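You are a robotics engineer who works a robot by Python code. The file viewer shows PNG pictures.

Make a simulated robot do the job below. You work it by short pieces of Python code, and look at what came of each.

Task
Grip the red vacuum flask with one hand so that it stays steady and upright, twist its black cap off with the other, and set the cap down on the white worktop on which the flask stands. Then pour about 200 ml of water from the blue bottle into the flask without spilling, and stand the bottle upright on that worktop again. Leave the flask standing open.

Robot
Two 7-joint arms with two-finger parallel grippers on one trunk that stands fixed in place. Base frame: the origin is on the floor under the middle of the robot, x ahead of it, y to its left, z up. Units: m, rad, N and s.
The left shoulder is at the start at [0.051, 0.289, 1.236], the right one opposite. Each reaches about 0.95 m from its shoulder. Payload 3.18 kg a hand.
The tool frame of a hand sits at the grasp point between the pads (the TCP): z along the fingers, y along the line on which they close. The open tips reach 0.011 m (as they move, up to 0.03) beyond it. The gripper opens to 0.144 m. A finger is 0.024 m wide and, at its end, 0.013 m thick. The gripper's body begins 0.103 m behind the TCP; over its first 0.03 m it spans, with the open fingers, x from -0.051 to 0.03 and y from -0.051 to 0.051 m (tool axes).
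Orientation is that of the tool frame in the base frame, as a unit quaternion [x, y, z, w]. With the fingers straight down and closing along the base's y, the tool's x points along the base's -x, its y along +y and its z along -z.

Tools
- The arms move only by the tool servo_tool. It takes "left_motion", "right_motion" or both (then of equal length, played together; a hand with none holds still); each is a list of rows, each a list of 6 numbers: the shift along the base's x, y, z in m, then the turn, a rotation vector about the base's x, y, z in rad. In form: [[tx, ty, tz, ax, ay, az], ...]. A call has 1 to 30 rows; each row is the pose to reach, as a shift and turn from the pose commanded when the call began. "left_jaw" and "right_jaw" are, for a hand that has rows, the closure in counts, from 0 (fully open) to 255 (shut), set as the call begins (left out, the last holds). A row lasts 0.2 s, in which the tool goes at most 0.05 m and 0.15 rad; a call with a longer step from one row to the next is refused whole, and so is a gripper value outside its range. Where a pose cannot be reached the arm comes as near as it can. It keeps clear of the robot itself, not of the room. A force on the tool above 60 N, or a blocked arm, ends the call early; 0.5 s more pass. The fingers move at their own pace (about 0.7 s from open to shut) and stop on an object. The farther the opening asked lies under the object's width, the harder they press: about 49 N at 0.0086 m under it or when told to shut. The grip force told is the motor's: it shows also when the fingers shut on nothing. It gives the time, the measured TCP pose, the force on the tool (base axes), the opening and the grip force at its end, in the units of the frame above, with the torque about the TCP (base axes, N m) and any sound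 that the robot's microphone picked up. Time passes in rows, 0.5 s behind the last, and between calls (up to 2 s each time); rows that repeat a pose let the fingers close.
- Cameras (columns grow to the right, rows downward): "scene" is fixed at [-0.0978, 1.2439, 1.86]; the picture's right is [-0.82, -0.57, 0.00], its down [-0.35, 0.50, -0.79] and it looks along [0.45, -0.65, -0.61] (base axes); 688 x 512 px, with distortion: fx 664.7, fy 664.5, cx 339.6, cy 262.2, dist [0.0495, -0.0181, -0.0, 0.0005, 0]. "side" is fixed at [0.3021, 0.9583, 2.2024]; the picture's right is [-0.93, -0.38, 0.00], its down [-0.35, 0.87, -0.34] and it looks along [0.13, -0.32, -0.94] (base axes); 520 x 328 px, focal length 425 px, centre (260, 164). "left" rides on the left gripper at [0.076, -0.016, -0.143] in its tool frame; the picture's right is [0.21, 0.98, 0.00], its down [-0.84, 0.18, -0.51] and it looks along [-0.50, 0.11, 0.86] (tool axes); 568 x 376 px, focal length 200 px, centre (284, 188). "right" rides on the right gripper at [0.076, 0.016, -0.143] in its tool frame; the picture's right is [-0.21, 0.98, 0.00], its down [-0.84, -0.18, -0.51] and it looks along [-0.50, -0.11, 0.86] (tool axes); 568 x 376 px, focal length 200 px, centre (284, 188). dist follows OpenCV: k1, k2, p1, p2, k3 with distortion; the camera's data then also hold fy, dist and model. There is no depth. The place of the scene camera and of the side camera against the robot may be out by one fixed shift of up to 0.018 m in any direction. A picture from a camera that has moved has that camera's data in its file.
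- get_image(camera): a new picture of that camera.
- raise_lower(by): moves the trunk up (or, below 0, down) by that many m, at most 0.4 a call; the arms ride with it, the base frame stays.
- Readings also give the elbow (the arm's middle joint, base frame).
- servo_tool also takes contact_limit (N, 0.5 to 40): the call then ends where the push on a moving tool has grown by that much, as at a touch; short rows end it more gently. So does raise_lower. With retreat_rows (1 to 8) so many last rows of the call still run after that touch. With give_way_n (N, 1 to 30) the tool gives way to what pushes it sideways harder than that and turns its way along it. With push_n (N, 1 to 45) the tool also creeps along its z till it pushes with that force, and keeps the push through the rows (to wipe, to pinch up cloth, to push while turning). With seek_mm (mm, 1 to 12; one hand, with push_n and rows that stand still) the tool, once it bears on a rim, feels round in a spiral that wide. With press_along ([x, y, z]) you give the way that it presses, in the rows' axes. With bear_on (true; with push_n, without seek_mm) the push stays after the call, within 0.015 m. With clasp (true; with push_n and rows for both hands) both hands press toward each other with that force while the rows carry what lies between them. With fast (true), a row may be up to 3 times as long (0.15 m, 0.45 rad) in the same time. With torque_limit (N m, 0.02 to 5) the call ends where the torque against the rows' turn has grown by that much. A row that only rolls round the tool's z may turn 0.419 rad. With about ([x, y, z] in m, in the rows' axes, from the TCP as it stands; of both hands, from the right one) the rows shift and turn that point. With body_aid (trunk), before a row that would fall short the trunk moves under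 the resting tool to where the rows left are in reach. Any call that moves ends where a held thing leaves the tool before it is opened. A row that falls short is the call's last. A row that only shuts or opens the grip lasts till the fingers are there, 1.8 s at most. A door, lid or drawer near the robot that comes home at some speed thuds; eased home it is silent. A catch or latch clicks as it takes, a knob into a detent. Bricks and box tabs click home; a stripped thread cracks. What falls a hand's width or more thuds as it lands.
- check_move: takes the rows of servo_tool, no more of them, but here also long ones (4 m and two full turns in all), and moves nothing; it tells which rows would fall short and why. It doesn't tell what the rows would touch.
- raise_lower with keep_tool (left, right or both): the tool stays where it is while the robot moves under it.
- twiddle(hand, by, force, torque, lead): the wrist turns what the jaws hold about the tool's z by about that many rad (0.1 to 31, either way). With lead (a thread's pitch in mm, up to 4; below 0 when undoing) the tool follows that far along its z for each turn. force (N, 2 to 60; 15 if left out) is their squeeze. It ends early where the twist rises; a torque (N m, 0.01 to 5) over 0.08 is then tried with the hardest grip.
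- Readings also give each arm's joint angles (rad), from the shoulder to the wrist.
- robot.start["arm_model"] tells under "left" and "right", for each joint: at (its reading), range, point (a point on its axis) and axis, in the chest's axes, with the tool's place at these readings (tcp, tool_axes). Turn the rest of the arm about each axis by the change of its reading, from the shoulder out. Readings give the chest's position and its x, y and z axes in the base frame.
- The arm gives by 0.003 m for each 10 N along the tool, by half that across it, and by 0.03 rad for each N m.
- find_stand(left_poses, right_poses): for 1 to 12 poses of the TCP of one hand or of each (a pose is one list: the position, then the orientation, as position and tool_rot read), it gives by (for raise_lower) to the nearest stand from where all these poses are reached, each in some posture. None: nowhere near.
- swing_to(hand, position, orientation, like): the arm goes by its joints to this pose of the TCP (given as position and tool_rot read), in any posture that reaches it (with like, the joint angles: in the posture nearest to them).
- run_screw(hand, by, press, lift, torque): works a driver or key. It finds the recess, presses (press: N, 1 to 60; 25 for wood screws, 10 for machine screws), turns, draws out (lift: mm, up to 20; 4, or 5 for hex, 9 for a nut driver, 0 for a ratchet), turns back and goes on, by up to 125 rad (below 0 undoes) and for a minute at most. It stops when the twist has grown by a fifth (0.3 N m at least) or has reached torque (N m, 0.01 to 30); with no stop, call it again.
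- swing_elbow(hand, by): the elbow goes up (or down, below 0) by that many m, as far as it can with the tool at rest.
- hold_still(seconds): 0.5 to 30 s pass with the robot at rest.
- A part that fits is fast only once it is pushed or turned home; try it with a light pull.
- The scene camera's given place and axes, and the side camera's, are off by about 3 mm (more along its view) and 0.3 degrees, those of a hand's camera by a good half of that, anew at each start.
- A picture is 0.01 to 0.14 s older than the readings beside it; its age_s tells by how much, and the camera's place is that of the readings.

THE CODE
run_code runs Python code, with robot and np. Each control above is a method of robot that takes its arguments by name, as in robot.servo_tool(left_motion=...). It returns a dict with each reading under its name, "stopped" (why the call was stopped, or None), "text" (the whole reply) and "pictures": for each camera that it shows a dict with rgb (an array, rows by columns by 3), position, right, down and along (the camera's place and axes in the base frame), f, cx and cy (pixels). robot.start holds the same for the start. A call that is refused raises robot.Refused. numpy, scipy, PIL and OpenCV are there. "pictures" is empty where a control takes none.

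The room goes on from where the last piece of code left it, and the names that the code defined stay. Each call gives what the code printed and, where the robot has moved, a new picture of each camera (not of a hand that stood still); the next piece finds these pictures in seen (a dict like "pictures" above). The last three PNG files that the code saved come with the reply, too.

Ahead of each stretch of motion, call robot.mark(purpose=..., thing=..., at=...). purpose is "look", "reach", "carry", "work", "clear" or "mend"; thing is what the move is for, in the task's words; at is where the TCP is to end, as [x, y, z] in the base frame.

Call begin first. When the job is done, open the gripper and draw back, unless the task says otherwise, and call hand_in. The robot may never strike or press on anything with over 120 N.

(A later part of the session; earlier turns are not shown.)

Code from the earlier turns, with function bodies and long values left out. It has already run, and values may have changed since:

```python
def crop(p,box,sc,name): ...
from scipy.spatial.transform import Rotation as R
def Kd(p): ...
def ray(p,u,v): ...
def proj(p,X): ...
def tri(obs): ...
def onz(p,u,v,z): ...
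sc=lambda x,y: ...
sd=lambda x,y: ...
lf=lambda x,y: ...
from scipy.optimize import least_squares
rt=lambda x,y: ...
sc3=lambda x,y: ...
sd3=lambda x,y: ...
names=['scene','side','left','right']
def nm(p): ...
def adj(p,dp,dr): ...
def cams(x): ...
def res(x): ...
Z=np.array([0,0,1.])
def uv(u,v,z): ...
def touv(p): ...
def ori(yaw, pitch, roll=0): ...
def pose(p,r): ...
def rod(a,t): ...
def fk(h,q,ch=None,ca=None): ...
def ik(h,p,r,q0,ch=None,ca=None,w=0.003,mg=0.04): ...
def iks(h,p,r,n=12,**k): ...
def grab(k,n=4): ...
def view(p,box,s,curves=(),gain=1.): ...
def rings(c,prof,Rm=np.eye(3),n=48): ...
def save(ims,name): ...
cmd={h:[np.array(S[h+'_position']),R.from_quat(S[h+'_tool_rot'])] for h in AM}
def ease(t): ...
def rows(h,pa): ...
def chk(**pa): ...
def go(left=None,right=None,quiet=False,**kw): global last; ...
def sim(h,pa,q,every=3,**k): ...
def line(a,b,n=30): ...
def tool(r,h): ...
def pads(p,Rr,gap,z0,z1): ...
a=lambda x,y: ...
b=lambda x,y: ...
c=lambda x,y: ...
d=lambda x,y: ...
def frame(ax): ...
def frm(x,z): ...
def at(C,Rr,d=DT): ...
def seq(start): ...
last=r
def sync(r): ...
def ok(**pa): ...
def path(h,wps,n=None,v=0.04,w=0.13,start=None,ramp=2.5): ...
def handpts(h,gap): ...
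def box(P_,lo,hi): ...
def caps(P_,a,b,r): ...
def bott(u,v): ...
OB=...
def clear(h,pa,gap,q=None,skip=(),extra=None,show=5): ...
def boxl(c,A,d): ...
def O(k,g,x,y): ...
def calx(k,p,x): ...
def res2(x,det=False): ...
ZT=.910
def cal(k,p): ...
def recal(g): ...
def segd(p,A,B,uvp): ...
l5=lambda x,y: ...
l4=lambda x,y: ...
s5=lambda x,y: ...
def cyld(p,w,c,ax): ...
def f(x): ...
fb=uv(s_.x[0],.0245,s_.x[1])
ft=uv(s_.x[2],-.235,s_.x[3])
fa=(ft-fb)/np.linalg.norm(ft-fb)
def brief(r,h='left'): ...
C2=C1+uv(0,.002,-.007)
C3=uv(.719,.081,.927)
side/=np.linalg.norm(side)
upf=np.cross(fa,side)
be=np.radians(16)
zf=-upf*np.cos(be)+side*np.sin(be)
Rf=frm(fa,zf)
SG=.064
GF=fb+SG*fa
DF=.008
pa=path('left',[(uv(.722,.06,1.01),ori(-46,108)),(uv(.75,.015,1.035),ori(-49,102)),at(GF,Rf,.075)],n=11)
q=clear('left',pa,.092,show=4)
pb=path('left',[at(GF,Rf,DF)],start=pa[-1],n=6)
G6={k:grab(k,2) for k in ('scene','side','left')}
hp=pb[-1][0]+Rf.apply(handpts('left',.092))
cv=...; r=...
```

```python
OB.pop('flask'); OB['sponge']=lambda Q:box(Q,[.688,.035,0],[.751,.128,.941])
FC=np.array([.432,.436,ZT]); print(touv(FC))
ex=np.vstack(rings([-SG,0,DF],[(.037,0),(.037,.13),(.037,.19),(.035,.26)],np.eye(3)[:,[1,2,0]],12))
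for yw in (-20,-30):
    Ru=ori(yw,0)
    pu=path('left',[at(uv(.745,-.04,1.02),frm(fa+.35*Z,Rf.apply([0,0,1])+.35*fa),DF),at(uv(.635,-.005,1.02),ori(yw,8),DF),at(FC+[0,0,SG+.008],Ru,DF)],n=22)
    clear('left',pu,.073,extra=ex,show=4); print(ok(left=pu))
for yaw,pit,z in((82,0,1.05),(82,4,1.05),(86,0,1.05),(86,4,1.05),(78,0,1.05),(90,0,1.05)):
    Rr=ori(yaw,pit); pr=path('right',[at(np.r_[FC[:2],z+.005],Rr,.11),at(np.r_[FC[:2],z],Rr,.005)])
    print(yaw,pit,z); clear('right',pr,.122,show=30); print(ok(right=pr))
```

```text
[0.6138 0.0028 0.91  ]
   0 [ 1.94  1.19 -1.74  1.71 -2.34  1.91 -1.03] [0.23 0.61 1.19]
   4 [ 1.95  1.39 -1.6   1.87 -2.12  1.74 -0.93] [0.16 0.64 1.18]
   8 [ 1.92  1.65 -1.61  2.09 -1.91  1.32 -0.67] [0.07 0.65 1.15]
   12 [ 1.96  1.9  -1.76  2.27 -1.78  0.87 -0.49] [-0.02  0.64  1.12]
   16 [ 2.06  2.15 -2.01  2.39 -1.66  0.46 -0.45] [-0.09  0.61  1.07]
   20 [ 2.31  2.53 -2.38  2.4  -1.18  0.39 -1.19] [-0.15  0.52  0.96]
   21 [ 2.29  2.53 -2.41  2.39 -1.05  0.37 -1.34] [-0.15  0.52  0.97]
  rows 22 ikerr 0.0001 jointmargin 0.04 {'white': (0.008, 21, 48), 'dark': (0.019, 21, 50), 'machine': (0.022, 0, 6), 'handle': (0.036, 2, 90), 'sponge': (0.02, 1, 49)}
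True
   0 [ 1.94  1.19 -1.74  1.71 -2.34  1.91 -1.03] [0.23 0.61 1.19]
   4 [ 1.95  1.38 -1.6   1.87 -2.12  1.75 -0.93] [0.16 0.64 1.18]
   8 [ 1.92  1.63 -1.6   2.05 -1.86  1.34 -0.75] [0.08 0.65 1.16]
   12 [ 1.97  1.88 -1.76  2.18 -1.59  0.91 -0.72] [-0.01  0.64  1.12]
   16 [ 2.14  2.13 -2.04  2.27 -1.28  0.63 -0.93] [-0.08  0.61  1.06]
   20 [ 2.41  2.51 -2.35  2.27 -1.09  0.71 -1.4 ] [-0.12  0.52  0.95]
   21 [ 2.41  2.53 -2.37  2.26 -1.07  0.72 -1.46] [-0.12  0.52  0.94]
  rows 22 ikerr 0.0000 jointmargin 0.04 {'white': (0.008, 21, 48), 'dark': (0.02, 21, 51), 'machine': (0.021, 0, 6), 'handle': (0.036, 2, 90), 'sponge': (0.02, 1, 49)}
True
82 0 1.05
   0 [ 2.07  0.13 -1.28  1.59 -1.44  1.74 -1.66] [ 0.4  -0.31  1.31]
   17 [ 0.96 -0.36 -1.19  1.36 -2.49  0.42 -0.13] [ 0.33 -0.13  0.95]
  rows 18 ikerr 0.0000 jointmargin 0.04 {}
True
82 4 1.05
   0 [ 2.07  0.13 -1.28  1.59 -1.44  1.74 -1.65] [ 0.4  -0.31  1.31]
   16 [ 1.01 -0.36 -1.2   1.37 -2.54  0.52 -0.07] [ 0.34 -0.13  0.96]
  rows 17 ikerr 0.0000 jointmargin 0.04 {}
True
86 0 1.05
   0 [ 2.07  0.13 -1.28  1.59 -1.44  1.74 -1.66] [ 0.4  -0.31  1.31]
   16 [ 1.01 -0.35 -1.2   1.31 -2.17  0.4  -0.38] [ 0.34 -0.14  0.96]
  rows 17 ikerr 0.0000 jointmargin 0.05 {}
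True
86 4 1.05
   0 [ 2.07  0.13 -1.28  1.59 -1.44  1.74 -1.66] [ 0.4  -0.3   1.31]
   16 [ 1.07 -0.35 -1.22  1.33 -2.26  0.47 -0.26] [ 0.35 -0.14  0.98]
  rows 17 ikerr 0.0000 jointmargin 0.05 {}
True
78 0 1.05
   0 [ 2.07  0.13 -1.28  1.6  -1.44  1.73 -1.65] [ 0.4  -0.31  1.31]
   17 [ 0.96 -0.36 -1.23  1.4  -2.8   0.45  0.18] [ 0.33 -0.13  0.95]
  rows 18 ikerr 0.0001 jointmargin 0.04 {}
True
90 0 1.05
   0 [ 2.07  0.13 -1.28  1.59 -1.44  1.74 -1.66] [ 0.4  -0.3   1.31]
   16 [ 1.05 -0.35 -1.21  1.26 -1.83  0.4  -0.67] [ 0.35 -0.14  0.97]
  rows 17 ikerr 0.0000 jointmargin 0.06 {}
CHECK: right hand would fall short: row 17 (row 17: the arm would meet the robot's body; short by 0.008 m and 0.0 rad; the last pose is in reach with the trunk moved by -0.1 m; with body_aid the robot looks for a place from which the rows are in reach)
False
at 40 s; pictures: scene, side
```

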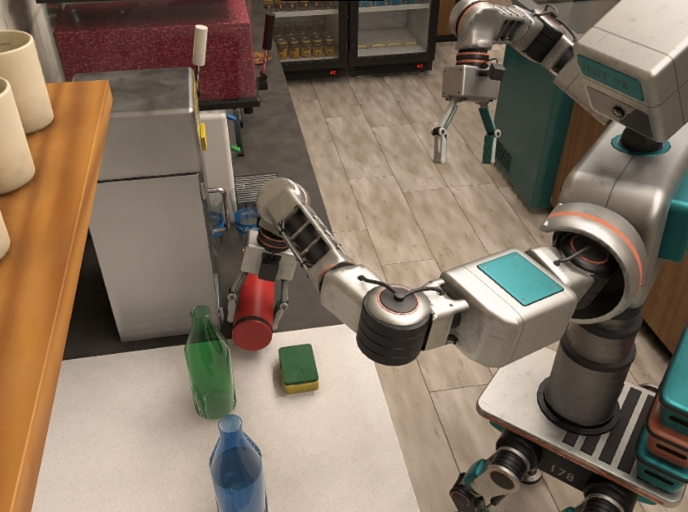

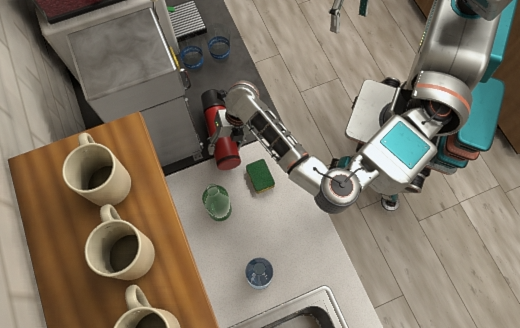

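```python
FC=np.array([.433,.435,ZT]); Ru=ori(-28,0); Rr=ori(82,0); ZR=1.05
pu=path('left',[at(uv(.745,-.04,1.02),frm(fa+.35*Z,Rf.apply([0,0,1])+.35*fa),DF),at(uv(.635,-.005,1.02),ori(-28,8),DF),at(FC+[0,0,SG+.008],Ru,DF)],n=22)
pr=path('right',[at(np.r_[FC[:2],ZR+.003],Rr,.11)],n=22)
robot.mark(purpose='mend',thing='red vacuum flask',at=list(map(float,at(FC+[0,0,SG],Ru,DF)[0])))
if ok(left=pu,right=pr):
    r=go(left=pu,right=pr,right_jaw=60)
G7={k:grab(k,2) for k in names}
pl,Rl=tool(r,'left'); Mt=Rl.as_matrix()[:,[1,2,0]]
cv=rings(pl+Rl.apply([-SG,0,DF]),[(.036,0),(.0368,SG),(.0368,.12),(.0368,.19),(.034,.255)],Mt)
save([view(G7['right'],(170,0,400,270),4,cv,1.3),view(G7['scene'],(290,210,390,380),6,cv,1.3)],'a.png')
```

```text
left err [ 0.0013 -0.0006 -0.0013] [-0.0007  0.0031  0.0015]
right err [0.0016 0.002  0.0011] [0.0052 0.0026 0.0045]
t: 45.0
left_position: [0.4272, 0.4382, 0.9807]
left_tool_rot: [0.687, -0.17, 0.685, 0.171]
left_wrist_force: [0.6, -0.4, -3.9]
left_wrist_torque: [0.02, 0.07, 0.03]
left_finger_gap: 0.073
left_grip_force: 47.6
left_joint angles: [2.339, 2.48, -2.377, 2.295, -0.953, 0.579, -1.494]
left_elbow: [-0.1302, 0.5294, 0.9641]
right_position: [0.4193, 0.3281, 1.0541]
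right_tool_rot: [0.532, 0.463, 0.533, -0.467]
right_wrist_force: [-0.2, 0.1, 0.2]
right_wrist_torque: [0.0, -0.03, 0.0]
right_finger_gap: 0.1099
right_grip_force: 0.0
right_joint angles: [0.941, -0.079, -1.201, 1.758, -2.625, 0.525, 0.056]
right_elbow: [0.3492, -0.2311, 0.9246]
left joints allow a turn about the tool's z of: [1.571, -6.283]
right joints allow a turn about the tool's z of: [0.0, -3.491]
trunk travel left (down, up): [-0.235, 0.134]
chest position: [0.0494, 0.0003, 1.1562]
chest axes: [[0.9958, 0.0, -0.0914], [0.0, 1.0, -0.0001], [0.0914, 0.0001, 0.9958]]
at 45 s; pictures: scene, right, left, side, a.png
```

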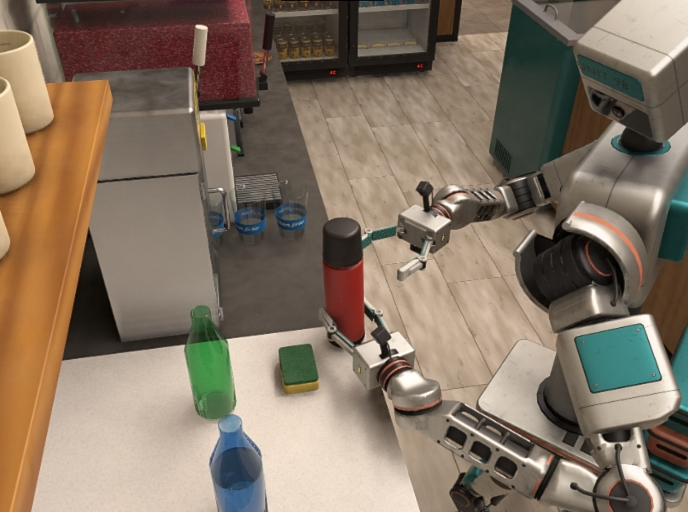

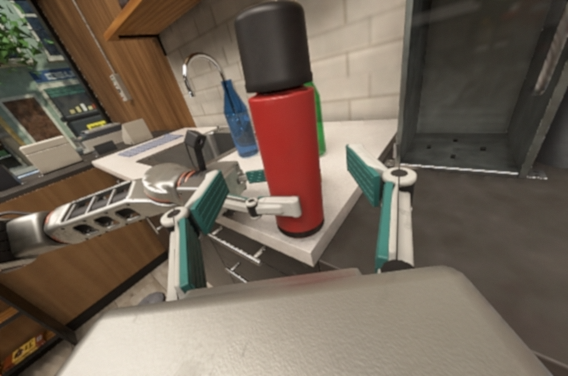

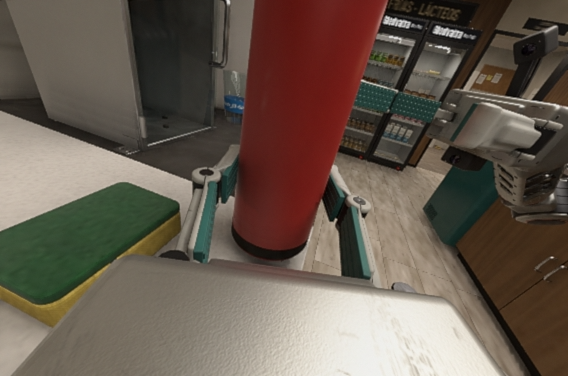

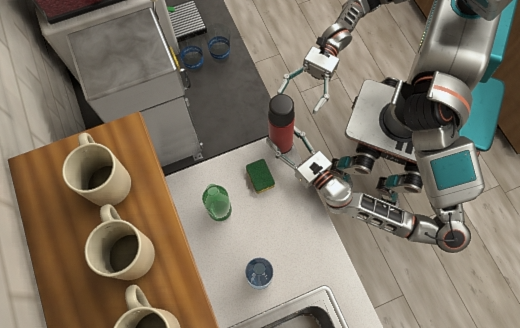

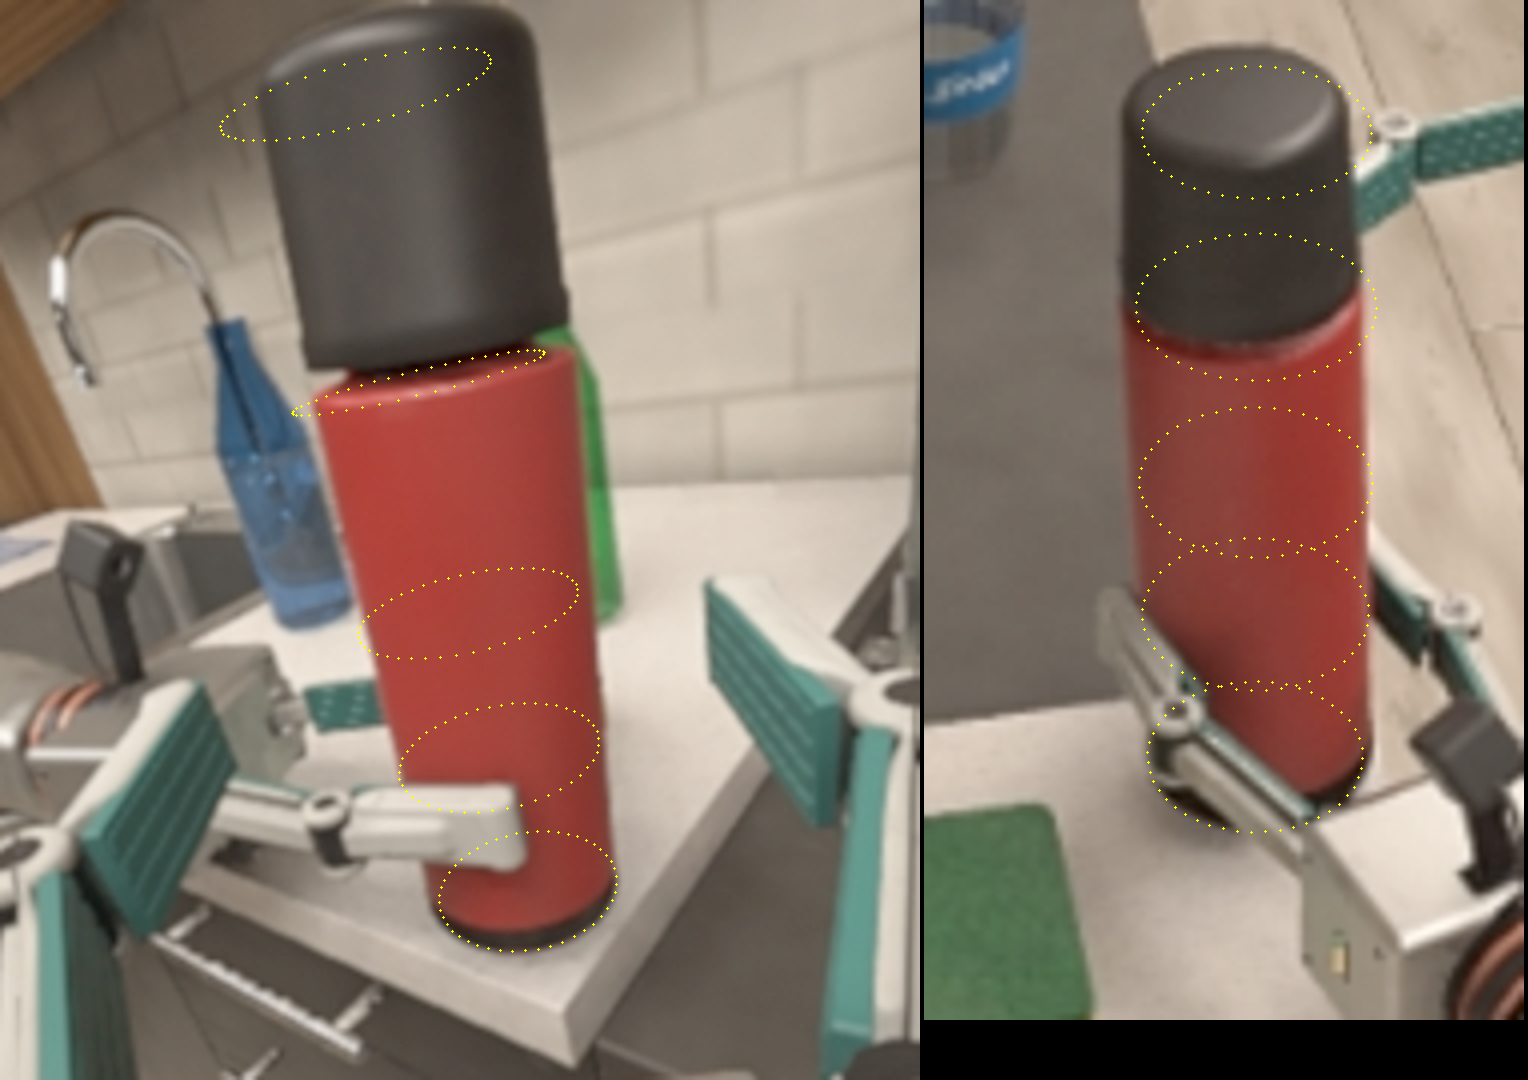

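```python
def edges(p,c,ax,rad,hs,fn,span=14):
    # silhouette points of a round thing near its predicted outline, by the steepest change of fn(colour)
    from scipy.ndimage import map_coordinates
    im=fn(p['rgb'].astype(float)); out=[]
    for h in hs:
        m=c+h*ax; n=np.cross(m-p['position'],ax); n/=np.linalg.norm(n); m2=proj(p,m)[0]
        for s in(-1,1):
            e=proj(p,m+s*rad*n)[0]; d=(e-m2)/np.linalg.norm(e-m2); t=np.arange(-span,span,.25); w=e+t[:,None]*d
            if w.min()<1 or w[:,0].max()>im.shape[1]-1 or w[:,1].max()>im.shape[0]-1: continue
            v=map_coordinates(im,[w[:,1]-.5,w[:,0]-.5],order=1); g=v[:-6]-v[6:]; j=g.argmax(); out.append((p,w[j+3],h,g[j]))
    return out
red=lambda a:(a[...,0]-a[...,1])
c0=pl+Rl.apply([-SG,0,DF]); ax0=Rl.apply([1,0,0])
def fitcyl(sil,c0,ax0,rad=.0368):
    def f(x):
        c=c0+[x[0],x[1],0]; ax=ax0+[x[2],x[3],0]; return [(cyld(p,w,c,ax)-x[4])*p['f']/np.linalg.norm(p['position']-c-h*ax) for p,w,h,g in sil]
    s=least_squares(f,[0,0,0,0,rad],x_scale=.01,loss='soft_l1',f_scale=.5); x=s.x; ax=ax0+[x[2],x[3],0]
    print('fit res',np.round(np.percentile(abs(s.fun),[50,90]),2),'rad',x[4]); return c0+[x[0],x[1],0],ax/np.linalg.norm(ax)
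sil=edges(G7['right'],c0,ax0,.037,np.arange(.09,.18,.01),red)+edges(G7['right'],c0,ax0,.037,[.02,.03],red)+edges(G7['scene'],c0,ax0,.037,np.arange(.09,.18,.01),red,6)+edges(G7['left'],c0,ax0,.037,np.r_[.02,.03,np.arange(.09,.16,.01)],red)+edges(G7['side'],c0,ax0,.037,np.arange(.11,.18,.02),red,5)
c1,ax1=fitcyl(sil,c0,ax0); print(c0,c1,ax1,Rl.inv().apply(ax1),Rl.inv().apply(c1-pl))
def prof(p,w,c,ax):
    o,r_=ray(p,*w); t=np.linalg.lstsq(np.c_[ax,-r_],o-c,rcond=None)[0]; return round(t[0],4),round(cyld(p,w,c,ax),4)
for w in((306,366),(303,338),(288,230),(264,95),(567,322),(564,293),(552,180),(537,50),(315,405),(574,352)): print(prof(G7['right'],(170+w[0]/4,w[1]/4),c1,ax1))
cv=rings(c1,[(.036,0),(.0368,.19),(.0368,.2),(.034,.257),(.028,.264)],frame(ax1))
save([view(G7['right'],(170,0,400,270),4,cv,1.3),view(G7['scene'],(290,210,390,380),6,cv,1.3)],'a.png')
```

```text
fit res [0.48 0.76] rad 0.03740718942716353
[0.4341 0.4344 0.9167] [0.4317 0.4386 0.9167] [ 0.0551 -0.0282  0.9981] [0.9982 0.0012 0.0594] [-0.064  -0.0026  0.004 ]
(np.float64(0.1993), np.float64(0.0374))
(np.float64(0.2061), np.float64(0.0365))
(np.float64(0.2307), np.float64(0.0341))
(np.float64(0.2579), np.float64(0.0327))
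(np.float64(0.1987), np.float64(0.0359))
(np.float64(0.2057), np.float64(0.0357))
(np.float64(0.2308), np.float64(0.0348))
(np.float64(0.2563), np.float64(0.0336))
(np.float64(0.1892), np.float64(0.0374))
(np.float64(0.1911), np.float64(0.0372))
at 45 s; pictures: a.png
```

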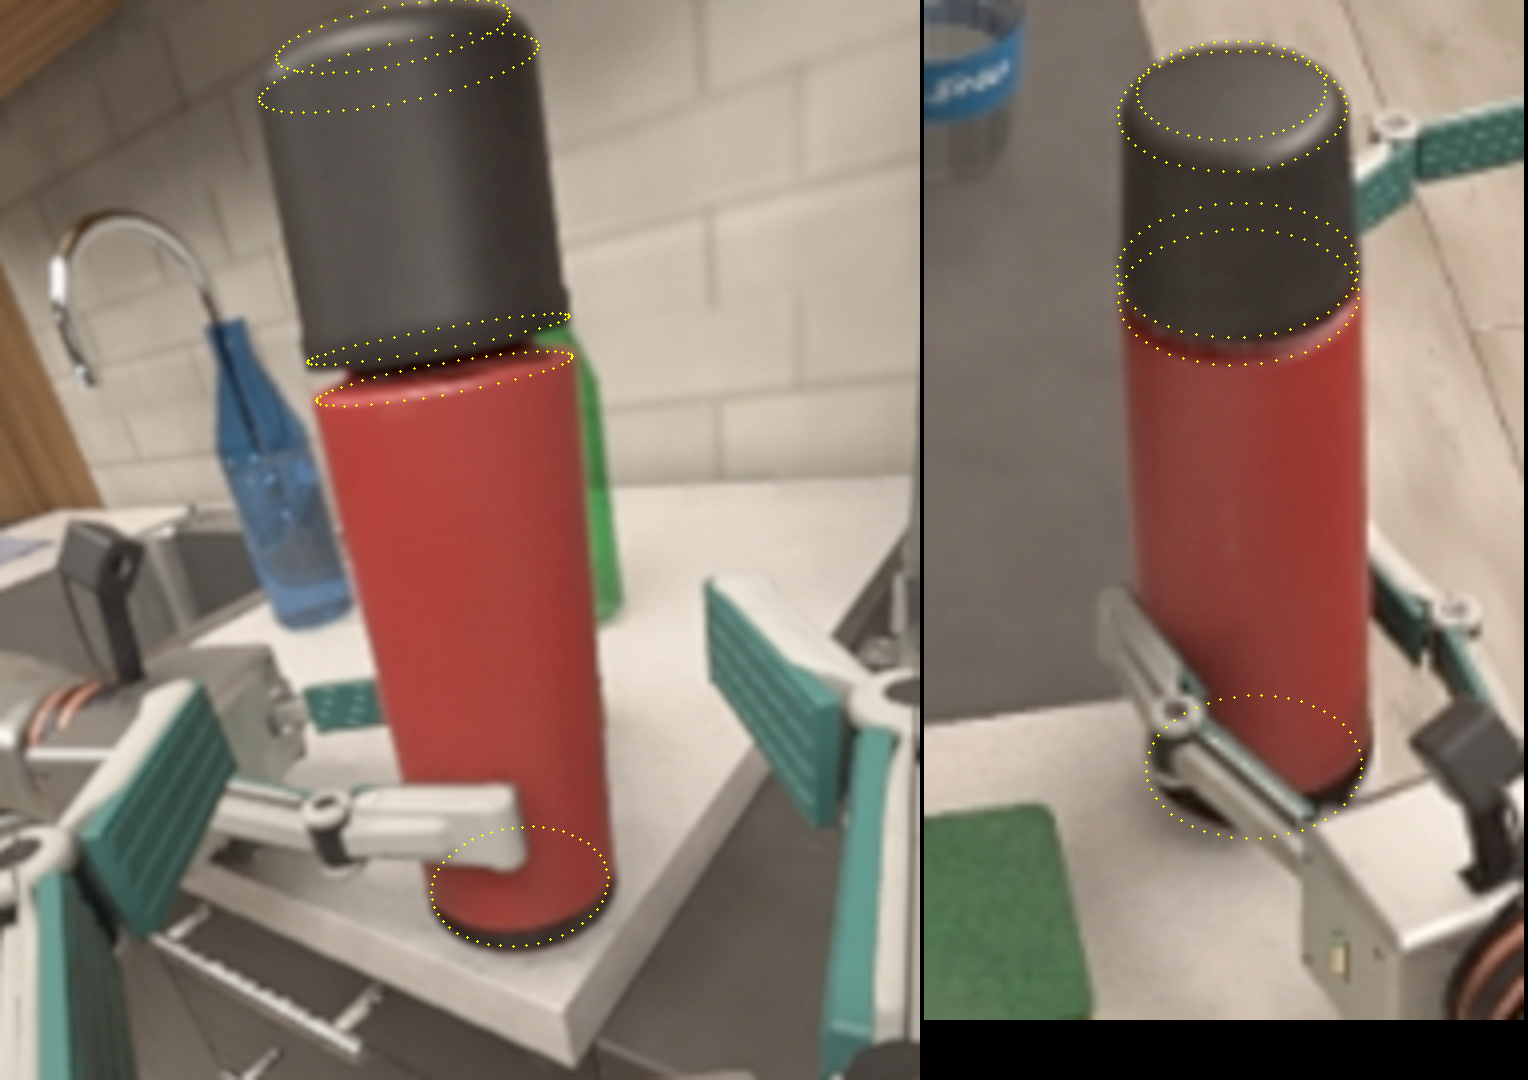

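```python
dR=R.from_rotvec(np.cross(ax1,Z)); Ru2=dR*cmd['left'][1]
off=dR.apply(pl-c1)+(cmd['left'][0]-pl)
tgt=np.array([.4325,.4365,ZT])
pa=path('left',[(tgt+off+[0,0,.004],Ru2)],n=3)+[(tgt+off+[0,0,z],Ru2) for z in(.002,0,-.0015,-.003)]
if ok(left=pa):
    r=go(left=pa,contact_limit=3,quiet=True); brief(r)
G8={k:grab(k,2) for k in names}
pl,Rl=tool(r,'left'); c0=tgt.copy(); ax0=Z
sil=edges(G8['right'],c0,ax0,.037,np.r_[.02,.03,np.arange(.09,.18,.01)],red,6)+edges(G8['scene'],c0,ax0,.037,np.arange(.09,.18,.01),red,6)+edges(G8['left'],c0,ax0,.037,np.r_[.02,.03,np.arange(.09,.16,.01)],red,8)+edges(G8['side'],c0,ax0,.037,np.arange(.11,.18,.02),red,5)
c1,ax1=fitcyl(sil,c0,ax0); print(c1,ax1)
cv=rings(c1,[(.036,0),(.0368,.19),(.0368,.2),(.034,.257),(.028,.264)],frame(ax1))
save([view(G8['right'],(170,0,400,270),4,cv,1.3),view(G8['scene'],(290,210,390,380),6,cv,1.3)],'a.png')
```

```text
t: 46.9
left_position: [0.4241, 0.4389, 0.9765]
left_tool_rot: [0.666, -0.165, 0.706, 0.175]
left_wrist_force: [0.6, 0.0, -3.3]
left_wrist_torque: [0.01, 0.02, 0.0]
left_finger_gap: 0.073
left_grip_force: 47.3
left_joint angles: [2.337, 2.492, -2.429, 2.258, -0.77, 0.585, -1.723]
left_elbow: [-0.1315, 0.523, 0.964]
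right_position: [0.4192, 0.328, 1.054]
right_tool_rot: [0.532, 0.463, 0.533, -0.467]
right_wrist_force: [-0.1, 0.2, -0.8]
right_wrist_torque: [0.0, 0.0, 0.0]
right_finger_gap: 0.1099
right_grip_force: 0.1
right_joint angles: [0.937, -0.077, -1.203, 1.758, -2.623, 0.524, 0.056]
right_elbow: [0.3492, -0.2311, 0.9246]
left joints allow a turn about the tool's z of: [1.396, -6.283]
trunk travel left (down, up): [-0.236, 0.134]
chest position: [0.0489, 0.0017, 1.1564]
chest axes: [[0.996, 0.0, -0.0895], [0.0, 1.0, -0.0002], [0.0895, 0.0002, 0.996]]
stopped in row 7 (left hand): the force on the tool changed by as much as was asked; the commanded pose now lies on the row's line, as far along as the tool got
stopped in row 7 (left hand): the force on the tool changed by as much as was asked; the commanded pose now lies on the row's line, as far along as the tool got t 46.9 left [0.6102 0.0105 0.9765] F [0.6, 0.0, -3.3] T [0.01, 0.02, 0.0] gap 0.073 47.3 q [2.337, 2.492, -2.429, 2.258, -0.77, 0.585, -1.723] []
fit res [0.33 0.74] rad 0.03746616741307838
[0.4325 0.4358 0.91  ] [-0.0029  0.0004  1.    ]
at 47 s; pictures: scene, right, left, side, a.png
```

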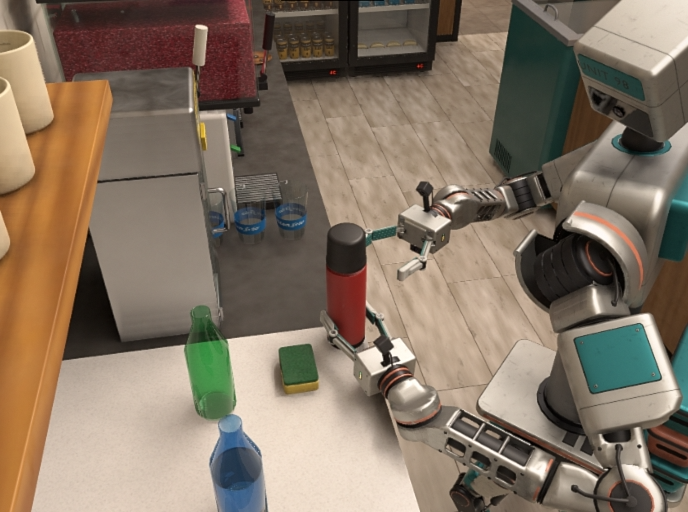

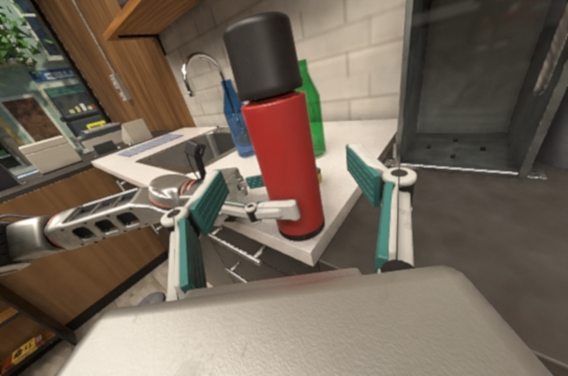

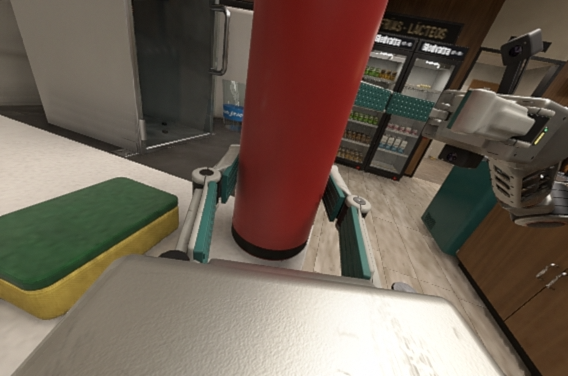

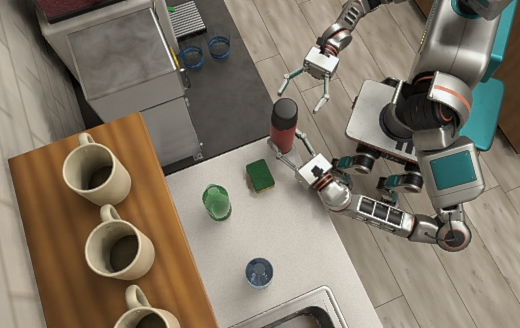

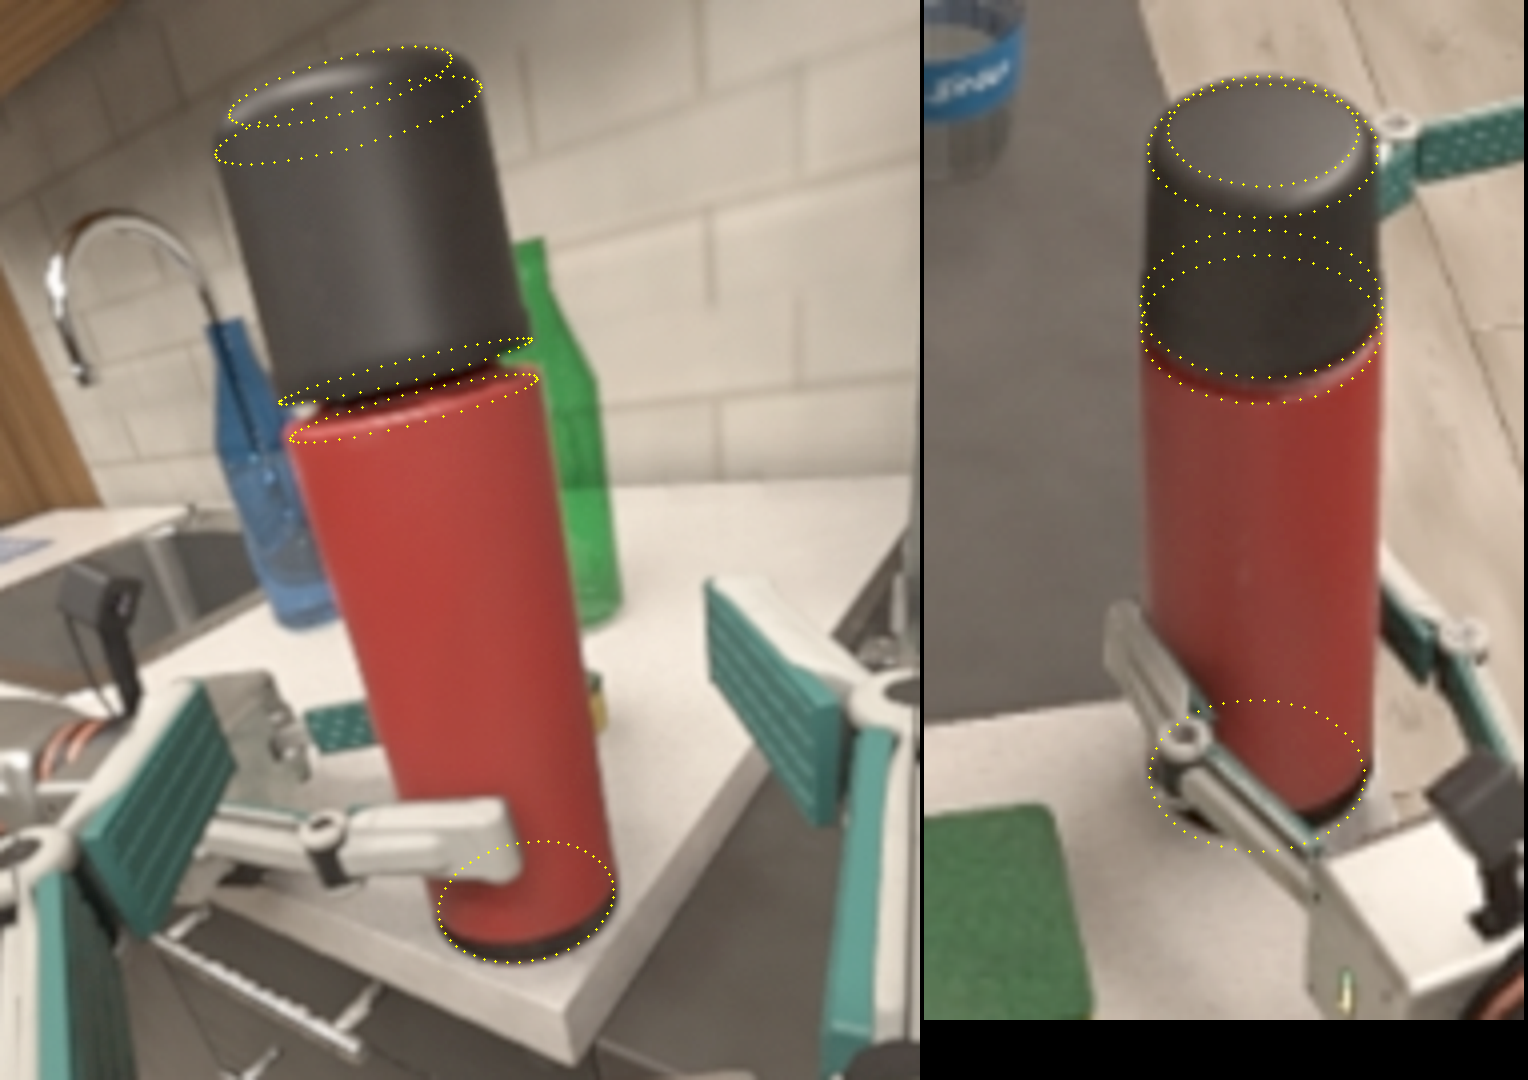

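```python
FC=np.array([.4322,.4358,ZT])
er=np.array(last['right_position'])-cmd['right'][0]
pr=path('right',[at(np.r_[FC[:2],ZR]-er*[1,1,0],Rr,.005)],n=7)
pa=path('left',[(cmd['left'][0]-[0,0,.0017],cmd['left'][1])],n=7)
robot.mark(purpose='reach',thing='red vacuum flask',at=list(map(float,pr[-1][0])))
if ok(left=pa,right=pr):
    r=go(left=pa,right=pr,quiet=True); brief(r); brief(r,'right'); print(r['right_position'],r['right_tool_rot'])
```

```text
CHECK: right hand would fall short: row 4, 5, 6, 7 (row 4: the arm would meet the robot's body; short by 0.024 m and 0.0 rad; another posture of the arm reaches the last pose; with body_aid the robot looks for a place from which the rows are in reach)
at 47 s; pictures: scene, side
```

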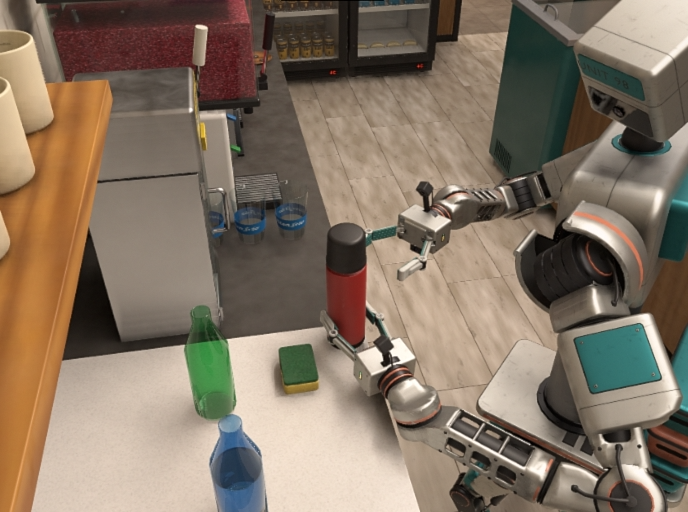

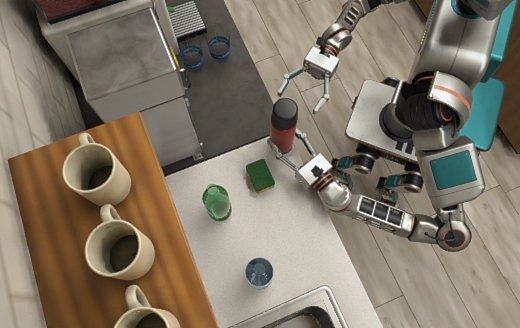

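```python
for z in (1.05,1.065,1.08):
    pr=path('right',[at(np.r_[FC[:2],z],Rr,.08),at(np.r_[FC[:2],z]-er*[1,1,0],Rr,.005)],n=8); print(z,ok(right=pr))
pr=[tuple(cmd['right'])]*6+path('right',[at(np.r_[FC[:2],ZR]-er*[1,1,0],Rr,.005)],n=7)
pa=path('left',[at(np.r_[FC[:2],1.0],ori(-40,5),.10)],n=6); pa=pa+[pa[-1]]*7
print('left away',ok(left=pa,right=pr))
```

```text
CHECK: right hand would fall short: row 4, 5, 6, 7, 8 (row 4: the arm would meet the robot's body; short by 0.01 m and 0.0 rad; another posture of the arm reaches the last pose; with body_aid the robot looks for a place from which the rows are in reach)
1.05 False
CHECK: right hand would fall short: row 4, 5, 6, 7, 8 (row 4: the arm would meet the robot's body; short by 0.01 m and 0.0 rad; another posture of the arm reaches the last pose; with body_aid the robot looks for a place from which the rows are in reach)
1.065 False
CHECK: right hand would fall short: row 4, 5, 6, 7, 8 (row 4: the arm would meet the robot's body; short by 0.009 m and 0.0 rad; another posture of the arm reaches the last pose; with body_aid the robot looks for a place from which the rows are in reach)
1.08 False
CHECK: right hand would fall short: row 10, 11, 12, 13 (row 10: the arm would meet the robot's body; short by 0.02 m and 0.0 rad; another posture of the arm reaches the last pose; with body_aid the robot looks for a place from which the rows are in reach)
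left away False
at 47 s; pictures: scene, side
```

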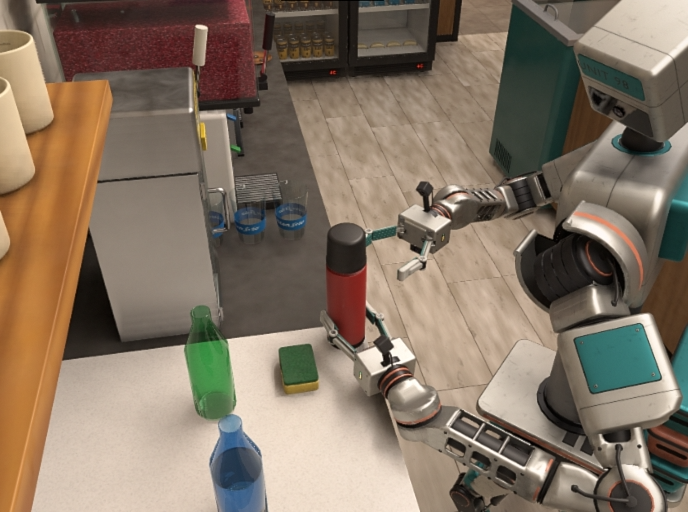

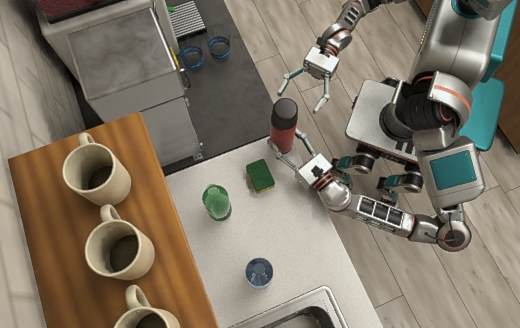

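```python
for n,yaw,pit in((14,82,0),(25,82,0),(4,82,0),(10,82,6),(10,82,12),(10,86,8),(10,76,4)):
    pr=path('right',[at(np.r_[FC[:2],ZR]-er*[1,1,0],ori(yaw,pit),.005)],n=n); print(n,yaw,pit,ok(right=pr)); sim('right',pr,last['right_joint angles'],every=n//2)
```

```text
CHECK: right hand would fall short: row 7, 8, 9, 10, 11, 12, 13, 14 (row 7: the arm would meet the robot's body; short by 0.006 m and 0.0 rad; another posture of the arm reaches the last pose; with body_aid the robot looks for a place from which the rows are in reach)
14 82 0 False
0 [ 0.94 -0.08 -1.2   1.76 -2.64  0.53  0.06] 0.0 elbow [ 0.35 -0.23  0.92]
7 [ 0.97 -0.23 -1.22  1.55 -2.6   0.46  0.04] 0.0 elbow [ 0.34 -0.18  0.94]
13 [ 1.02 -0.34 -1.25  1.37 -2.55  0.38  0.03] 0.0 elbow [ 0.34 -0.14  0.96]
CHECK: right hand would fall short: row 11, 12, 13, 14, 15, 16, 17, 18, 19, 20, 21, 22, 23, 24, 25 (row 11: the arm would meet the robot's body; short by 0.004 m and 0.0 rad; another posture of the arm reaches the last pose; with body_aid the robot looks for a place from which the rows are in reach)
25 82 0 False
0 [ 0.94 -0.08 -1.2   1.76 -2.64  0.54  0.06] 0.0 elbow [ 0.35 -0.23  0.92]
12 [ 0.97 -0.21 -1.22  1.57 -2.61  0.47  0.04] 0.0 elbow [ 0.34 -0.18  0.94]
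24 [ 1.02 -0.34 -1.25  1.37 -2.55  0.38  0.03] 0.0 elbow [ 0.34 -0.14  0.96]
CHECK: right hand would fall short: row 2, 3, 4 (row 2: the arm would meet the robot's body; short by 0.01 m and 0.0 rad; another posture of the arm reaches the last pose; with body_aid the robot looks for a place from which the rows are in reach)
4 82 0 False
0 [ 0.94 -0.11 -1.21  1.72 -2.63  0.52  0.05] 0.0 elbow [ 0.35 -0.22  0.93]
2 [ 1.   -0.3  -1.24  1.43 -2.57  0.41  0.03] 0.0 elbow [ 0.34 -0.15  0.96]
3 [ 1.02 -0.34 -1.25  1.37 -2.55  0.38  0.03] 0.0 elbow [ 0.34 -0.14  0.96]
CHECK: right hand would fall short: row 5, 6, 7, 8, 9, 10 (row 5: the arm would meet the robot's body; short by 0.007 m and 0.0 rad; the last pose is in reach with the trunk moved by 0.05 m; with body_aid the robot looks for a place from which the rows are in reach)
10 82 6 False
0 [ 0.94 -0.08 -1.2   1.76 -2.64  0.54  0.06] 0.0 elbow [ 0.35 -0.23  0.93]
5 [ 1.02 -0.24 -1.23  1.54 -2.61  0.55  0.05] 0.0 elbow [ 0.35 -0.17  0.96]
9 [ 1.08 -0.34 -1.24  1.39 -2.56  0.53  0.03] 0.0 elbow [ 0.35 -0.14  0.98]
CHECK: right hand would fall short: row 6 (row 6: the arm would meet the robot's body; short by 0.013 m and 0.017 rad; no clear posture reaches the last pose from here; it does with the tool turned by [0.0, 0.052, 0.262] rad about the base axes; with body_aid the robot looks for a place from which the rows are in reach)
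10 82 12 False
0 [ 0.94 -0.08 -1.2   1.76 -2.64  0.54  0.06] 0.0 elbow [ 0.35 -0.23  0.93]
5 [ 1.07 -0.25 -1.23  1.55 -2.61  0.64  0.05] 0.0 elbow [ 0.36 -0.17  0.97]
9 [ 1.15 -0.36 -1.24  1.38 -2.55  0.67  0.03] 0.0 elbow [ 0.36 -0.13  1.  ]
10 86 8 True
0 [ 0.94 -0.08 -1.2   1.75 -2.63  0.54  0.06] 0.0 elbow [ 0.35 -0.23  0.93]
5 [ 1.09 -0.22 -1.26  1.52 -2.47  0.51  0.01] 0.0 elbow [ 0.37 -0.18  0.98]
9 [ 1.19 -0.32 -1.3   1.34 -2.3   0.48 -0.07] 0.0 elbow [ 0.37 -0.15  1.01]
CHECK: right hand would fall short: row 4, 5, 6, 7, 8, 9, 10 (row 4: the arm would meet the robot's body; short by 0.007 m and 0.0 rad; another posture of the arm reaches the last pose; with body_aid the robot looks for a place from which the rows are in reach)
10 76 4 False
0 [ 0.93 -0.08 -1.2   1.76 -2.64  0.54  0.06] 0.0 elbow [ 0.34 -0.23  0.92]
5 [ 0.92 -0.27 -1.19  1.57 -2.8   0.61  0.08] 0.0 elbow [ 0.33 -0.16  0.93]
9 [ 0.99 -0.36 -1.22  1.43 -2.82  0.57  0.16] 0.0062 elbow [ 0.33 -0.13  0.96]
at 47 s; pictures: scene, side
```

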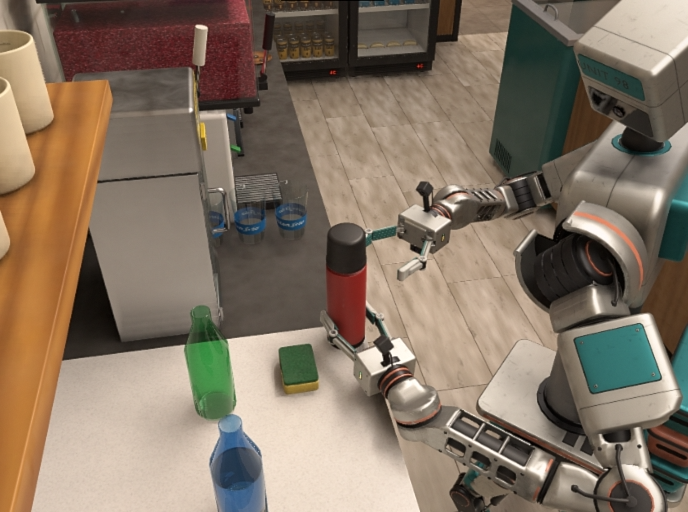

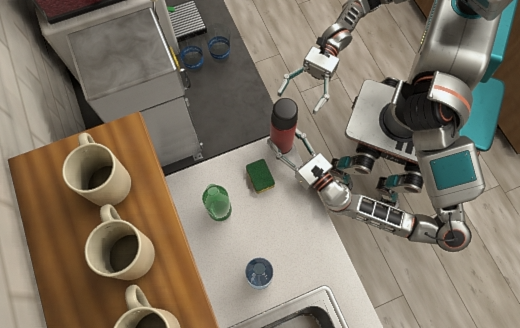

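```python
ZR=1.06
pa=path('left',[(cmd['left'][0]-[0,0,.0017],cmd['left'][1])],n=9)
for yaw,pit in((87,5),(86,6),(86,8),(88,8)):
    Rr=ori(yaw,pit); pr=path('right',[at(np.r_[FC[:2],ZR]-er*[1,1,0],Rr,.005)],n=9)
    if ok(left=pa,right=pr):
        print(yaw,pit)
        robot.mark(purpose='reach',thing='red vacuum flask',at=list(map(float,pr[-1][0])))
        r=go(left=pa,right=pr); break
```

```text
CHECK: right hand would fall short: row 8 (row 8: the arm would meet the robot's body; short by 0.009 m and 0.017 rad; another posture of the arm reaches the last pose; with body_aid the robot looks for a place from which the rows are in reach)
CHECK: right hand would fall short: row 6 (row 6: the arm would meet the robot's body; short by 0.008 m and 0.017 rad; another posture of the arm reaches the last pose; with body_aid the robot looks for a place from which the rows are in reach)
86 8
left err [ 0.0002 -0.0008  0.0007] [ 0.0072 -0.0004 -0.0015]
right err [ 0.0015  0.0015 -0.0005] [ 0.0035  0.003  -0.0006]
t: 49.8
left_position: [0.4243, 0.4381, 0.9755]
left_tool_rot: [0.666, -0.168, 0.705, 0.173]
left_wrist_force: [0.8, 0.1, 3.5]
left_wrist_torque: [0.17, 0.08, 0.02]
left_finger_gap: 0.073
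left_grip_force: 48.0
left_joint angles: [2.258, 2.423, -2.431, 2.262, -0.557, 0.527, -1.89]
left_elbow: [-0.132, 0.5443, 0.9893]
right_position: [0.4318, 0.4304, 1.0602]
right_tool_rot: [0.552, 0.513, 0.48, -0.449]
right_wrist_force: [0.2, 0.4, -0.7]
right_wrist_torque: [-0.03, 0.01, 0.01]
right_finger_gap: 0.1101
right_grip_force: 0.1
right_joint angles: [1.487, -0.29, -1.566, 1.342, -2.513, 0.23, 0.663]
right_elbow: [0.403, -0.1518, 1.0962]
left joints allow a turn about the tool's z of: [1.396, -6.283]
right joints allow a turn about the tool's z of: [0.0, -4.189]
trunk travel left (down, up): [-0.236, 0.134]
chest position: [0.049, -0.0005, 1.1571]
chest axes: [[0.9959, 0.0, -0.0906], [0.0, 1.0, 0.0001], [0.0906, -0.0001, 0.9959]]
at 50 s; pictures: scene, right, left, side
```

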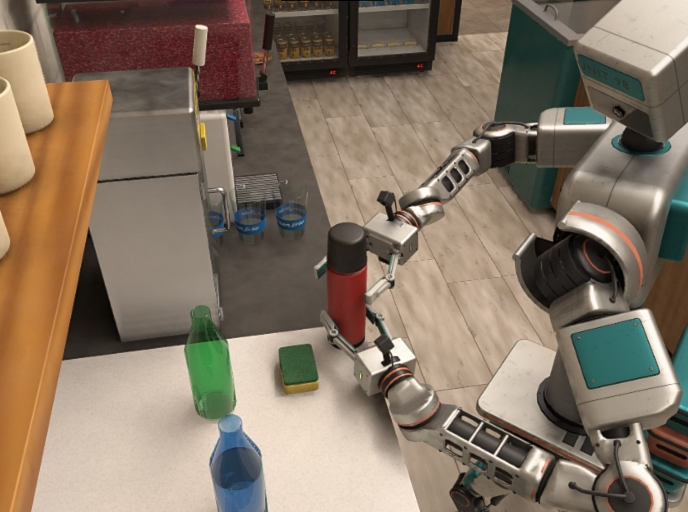

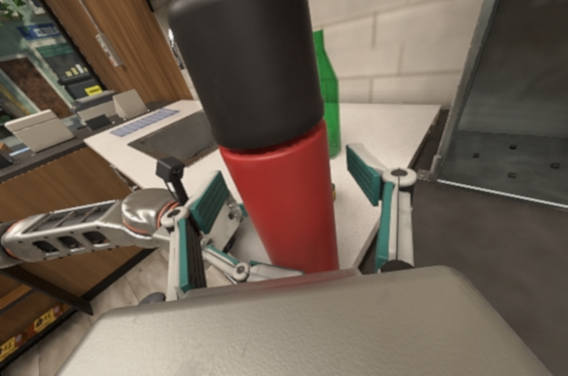

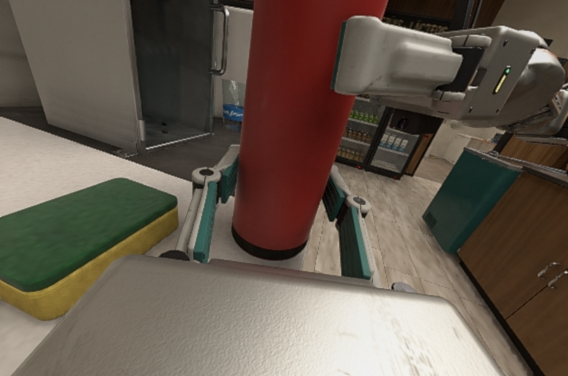

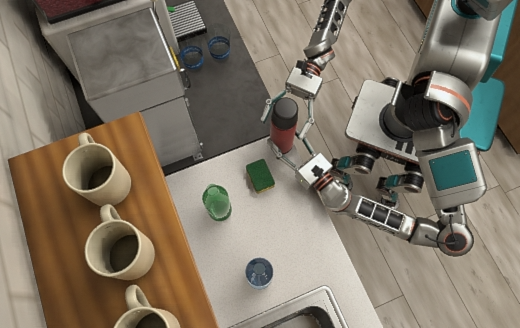

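```python
robot.mark(purpose='reach',thing='red vacuum flask',at=list(map(float,cmd['right'][0])))
r=go(left=[tuple(cmd['left'])],right=[tuple(cmd['right'])],left_jaw=68,right_jaw=255,quiet=True); brief(r); brief(r,'right')
G9={k:grab(k,2) for k in names}
sil=edges(G9['right'],FC,Z,.037,np.arange(.10,.18,.01),red,6)+edges(G9['scene'],FC,Z,.037,np.r_[.09,.1,.11,.12,.175],red,5)+edges(G9['left'],FC,Z,.037,np.arange(.02,.11,.01),red,8)
c1,ax1=fitcyl(sil,FC,Z); print(c1,ax1)
pR,RR=tool(r,'right'); print(pR+RR.apply([0,0,.005]))
OB['flask']=lambda Q:caps(Q,touv(FC),touv(FC+[0,0,.245]),.039)
OB['rhand']=lambda Q:np.minimum(np.minimum(caps(Q,touv([.42,.1,1.1]),touv([.425,.3,1.08]),.075),caps(Q,touv([.375,.33,1.07]),touv([.385,.45,1.06]),.02)),caps(Q,touv([.44,.29,1.1]),touv([.44,.29,1.17]),.025))
FX=lambda z:np.r_[FC[:2],z]
for yw in(-150,-90):
    pa=path('left',[at(FX(1.0),ori(-36,3),.085),at(FX(1.13),ori(-45,25),.10),at(FX(1.17),ori(-65,65),.075),(FX(1.225),ori(yw,90))])
    q=clear('left',pa,.105,show=4); print(ok(left=pa))
```

```text
None t 51.9 left [0.6098 0.0096 0.9755] F [-0.5, -0.5, -0.4] T [-0.01, -0.01, 0.03] gap 0.1049 0.1 q [2.257, 2.423, -2.429, 2.264, -0.559, 0.524, -1.887] ['left_mean force: [0.32, -0.07, 0.18]', 'right_mean force: [0.14, -0.2, 0.17]']
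None t 51.9 right [ 0.6096 -0.0015  1.0603] F [-0.4, 0.1, 0.7] T [0.01, -0.02, -0.02] gap 0.0725 48.9 q [1.487, -0.288, -1.564, 1.344, -2.512, 0.232, 0.661] ['left_mean force: [0.32, -0.07, 0.18]', 'right_mean force: [0.14, -0.2, 0.17]']
fit res [0.39 0.83] rad 0.037806612682592694
[0.4338 0.4339 0.91  ] [-0.0069 -0.0143  0.9999]
[0.4324 0.4349 1.0596]
   0 [ 2.23  2.43 -2.4   2.25 -0.56  0.57 -1.89] [-0.14  0.54  0.99]
   4 [ 1.82  2.32 -1.73  2.18 -0.68  0.99 -1.62] [-0.15  0.58  1.11]
   8 [ 1.44  2.05 -0.92  1.97 -1.01  1.5  -1.29] [-0.07  0.62  1.21]
   12 [ 0.4   2.07  0.1   1.71 -1.22  1.88 -1.46] [0.04 0.61 1.33]
   16 [ 0.15  2.23  0.23  1.63 -1.24  2.01 -1.98] [0.08 0.57 1.38]
   20 [ 0.05  2.32  0.31  1.62 -1.31  2.07 -2.46] [0.11 0.55 1.41]
   24 [ 0.03  2.38  0.35  1.69 -1.4   2.05 -2.87] [0.11 0.53 1.42]
   26 [ 0.03  2.38  0.36  1.71 -1.41  2.04 -2.95] [0.11 0.53 1.42]
  rows 27 ikerr 0.0001 jointmargin 0.06 {'white': (0.007, 0, 14), 'sponge': (0.025, 0, 3), 'flask': (0.013, 0, 27), 'rhand': (0.017, 4, 27)}
True
   0 [ 2.23  2.43 -2.4   2.25 -0.56  0.57 -1.89] [-0.14  0.54  0.99]
   4 [ 1.83  2.32 -1.75  2.18 -0.67  0.99 -1.63] [-0.15  0.57  1.11]
   8 [ 1.45  2.07 -0.94  1.97 -0.99  1.48 -1.29] [-0.08  0.62  1.2 ]
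   12 [ 0.44  2.05  0.07  1.72 -1.22  1.88 -1.45] [0.04 0.61 1.33]
   16 [ 0.11  2.35  0.24  1.66 -1.27  1.98 -1.81] [0.09 0.54 1.42]
   19 [ 0.06  2.44  0.28  1.71 -1.32  1.97 -1.92] [0.11 0.52 1.44]
  rows 20 ikerr 0.0001 jointmargin 0.12 {'white': (0.007, 0, 14), 'sponge': (0.025, 0, 3), 'flask': (0.013, 0, 27), 'rhand': (0.016, 4, 27)}
True
at 52 s; pictures: scene, right, left, side
```

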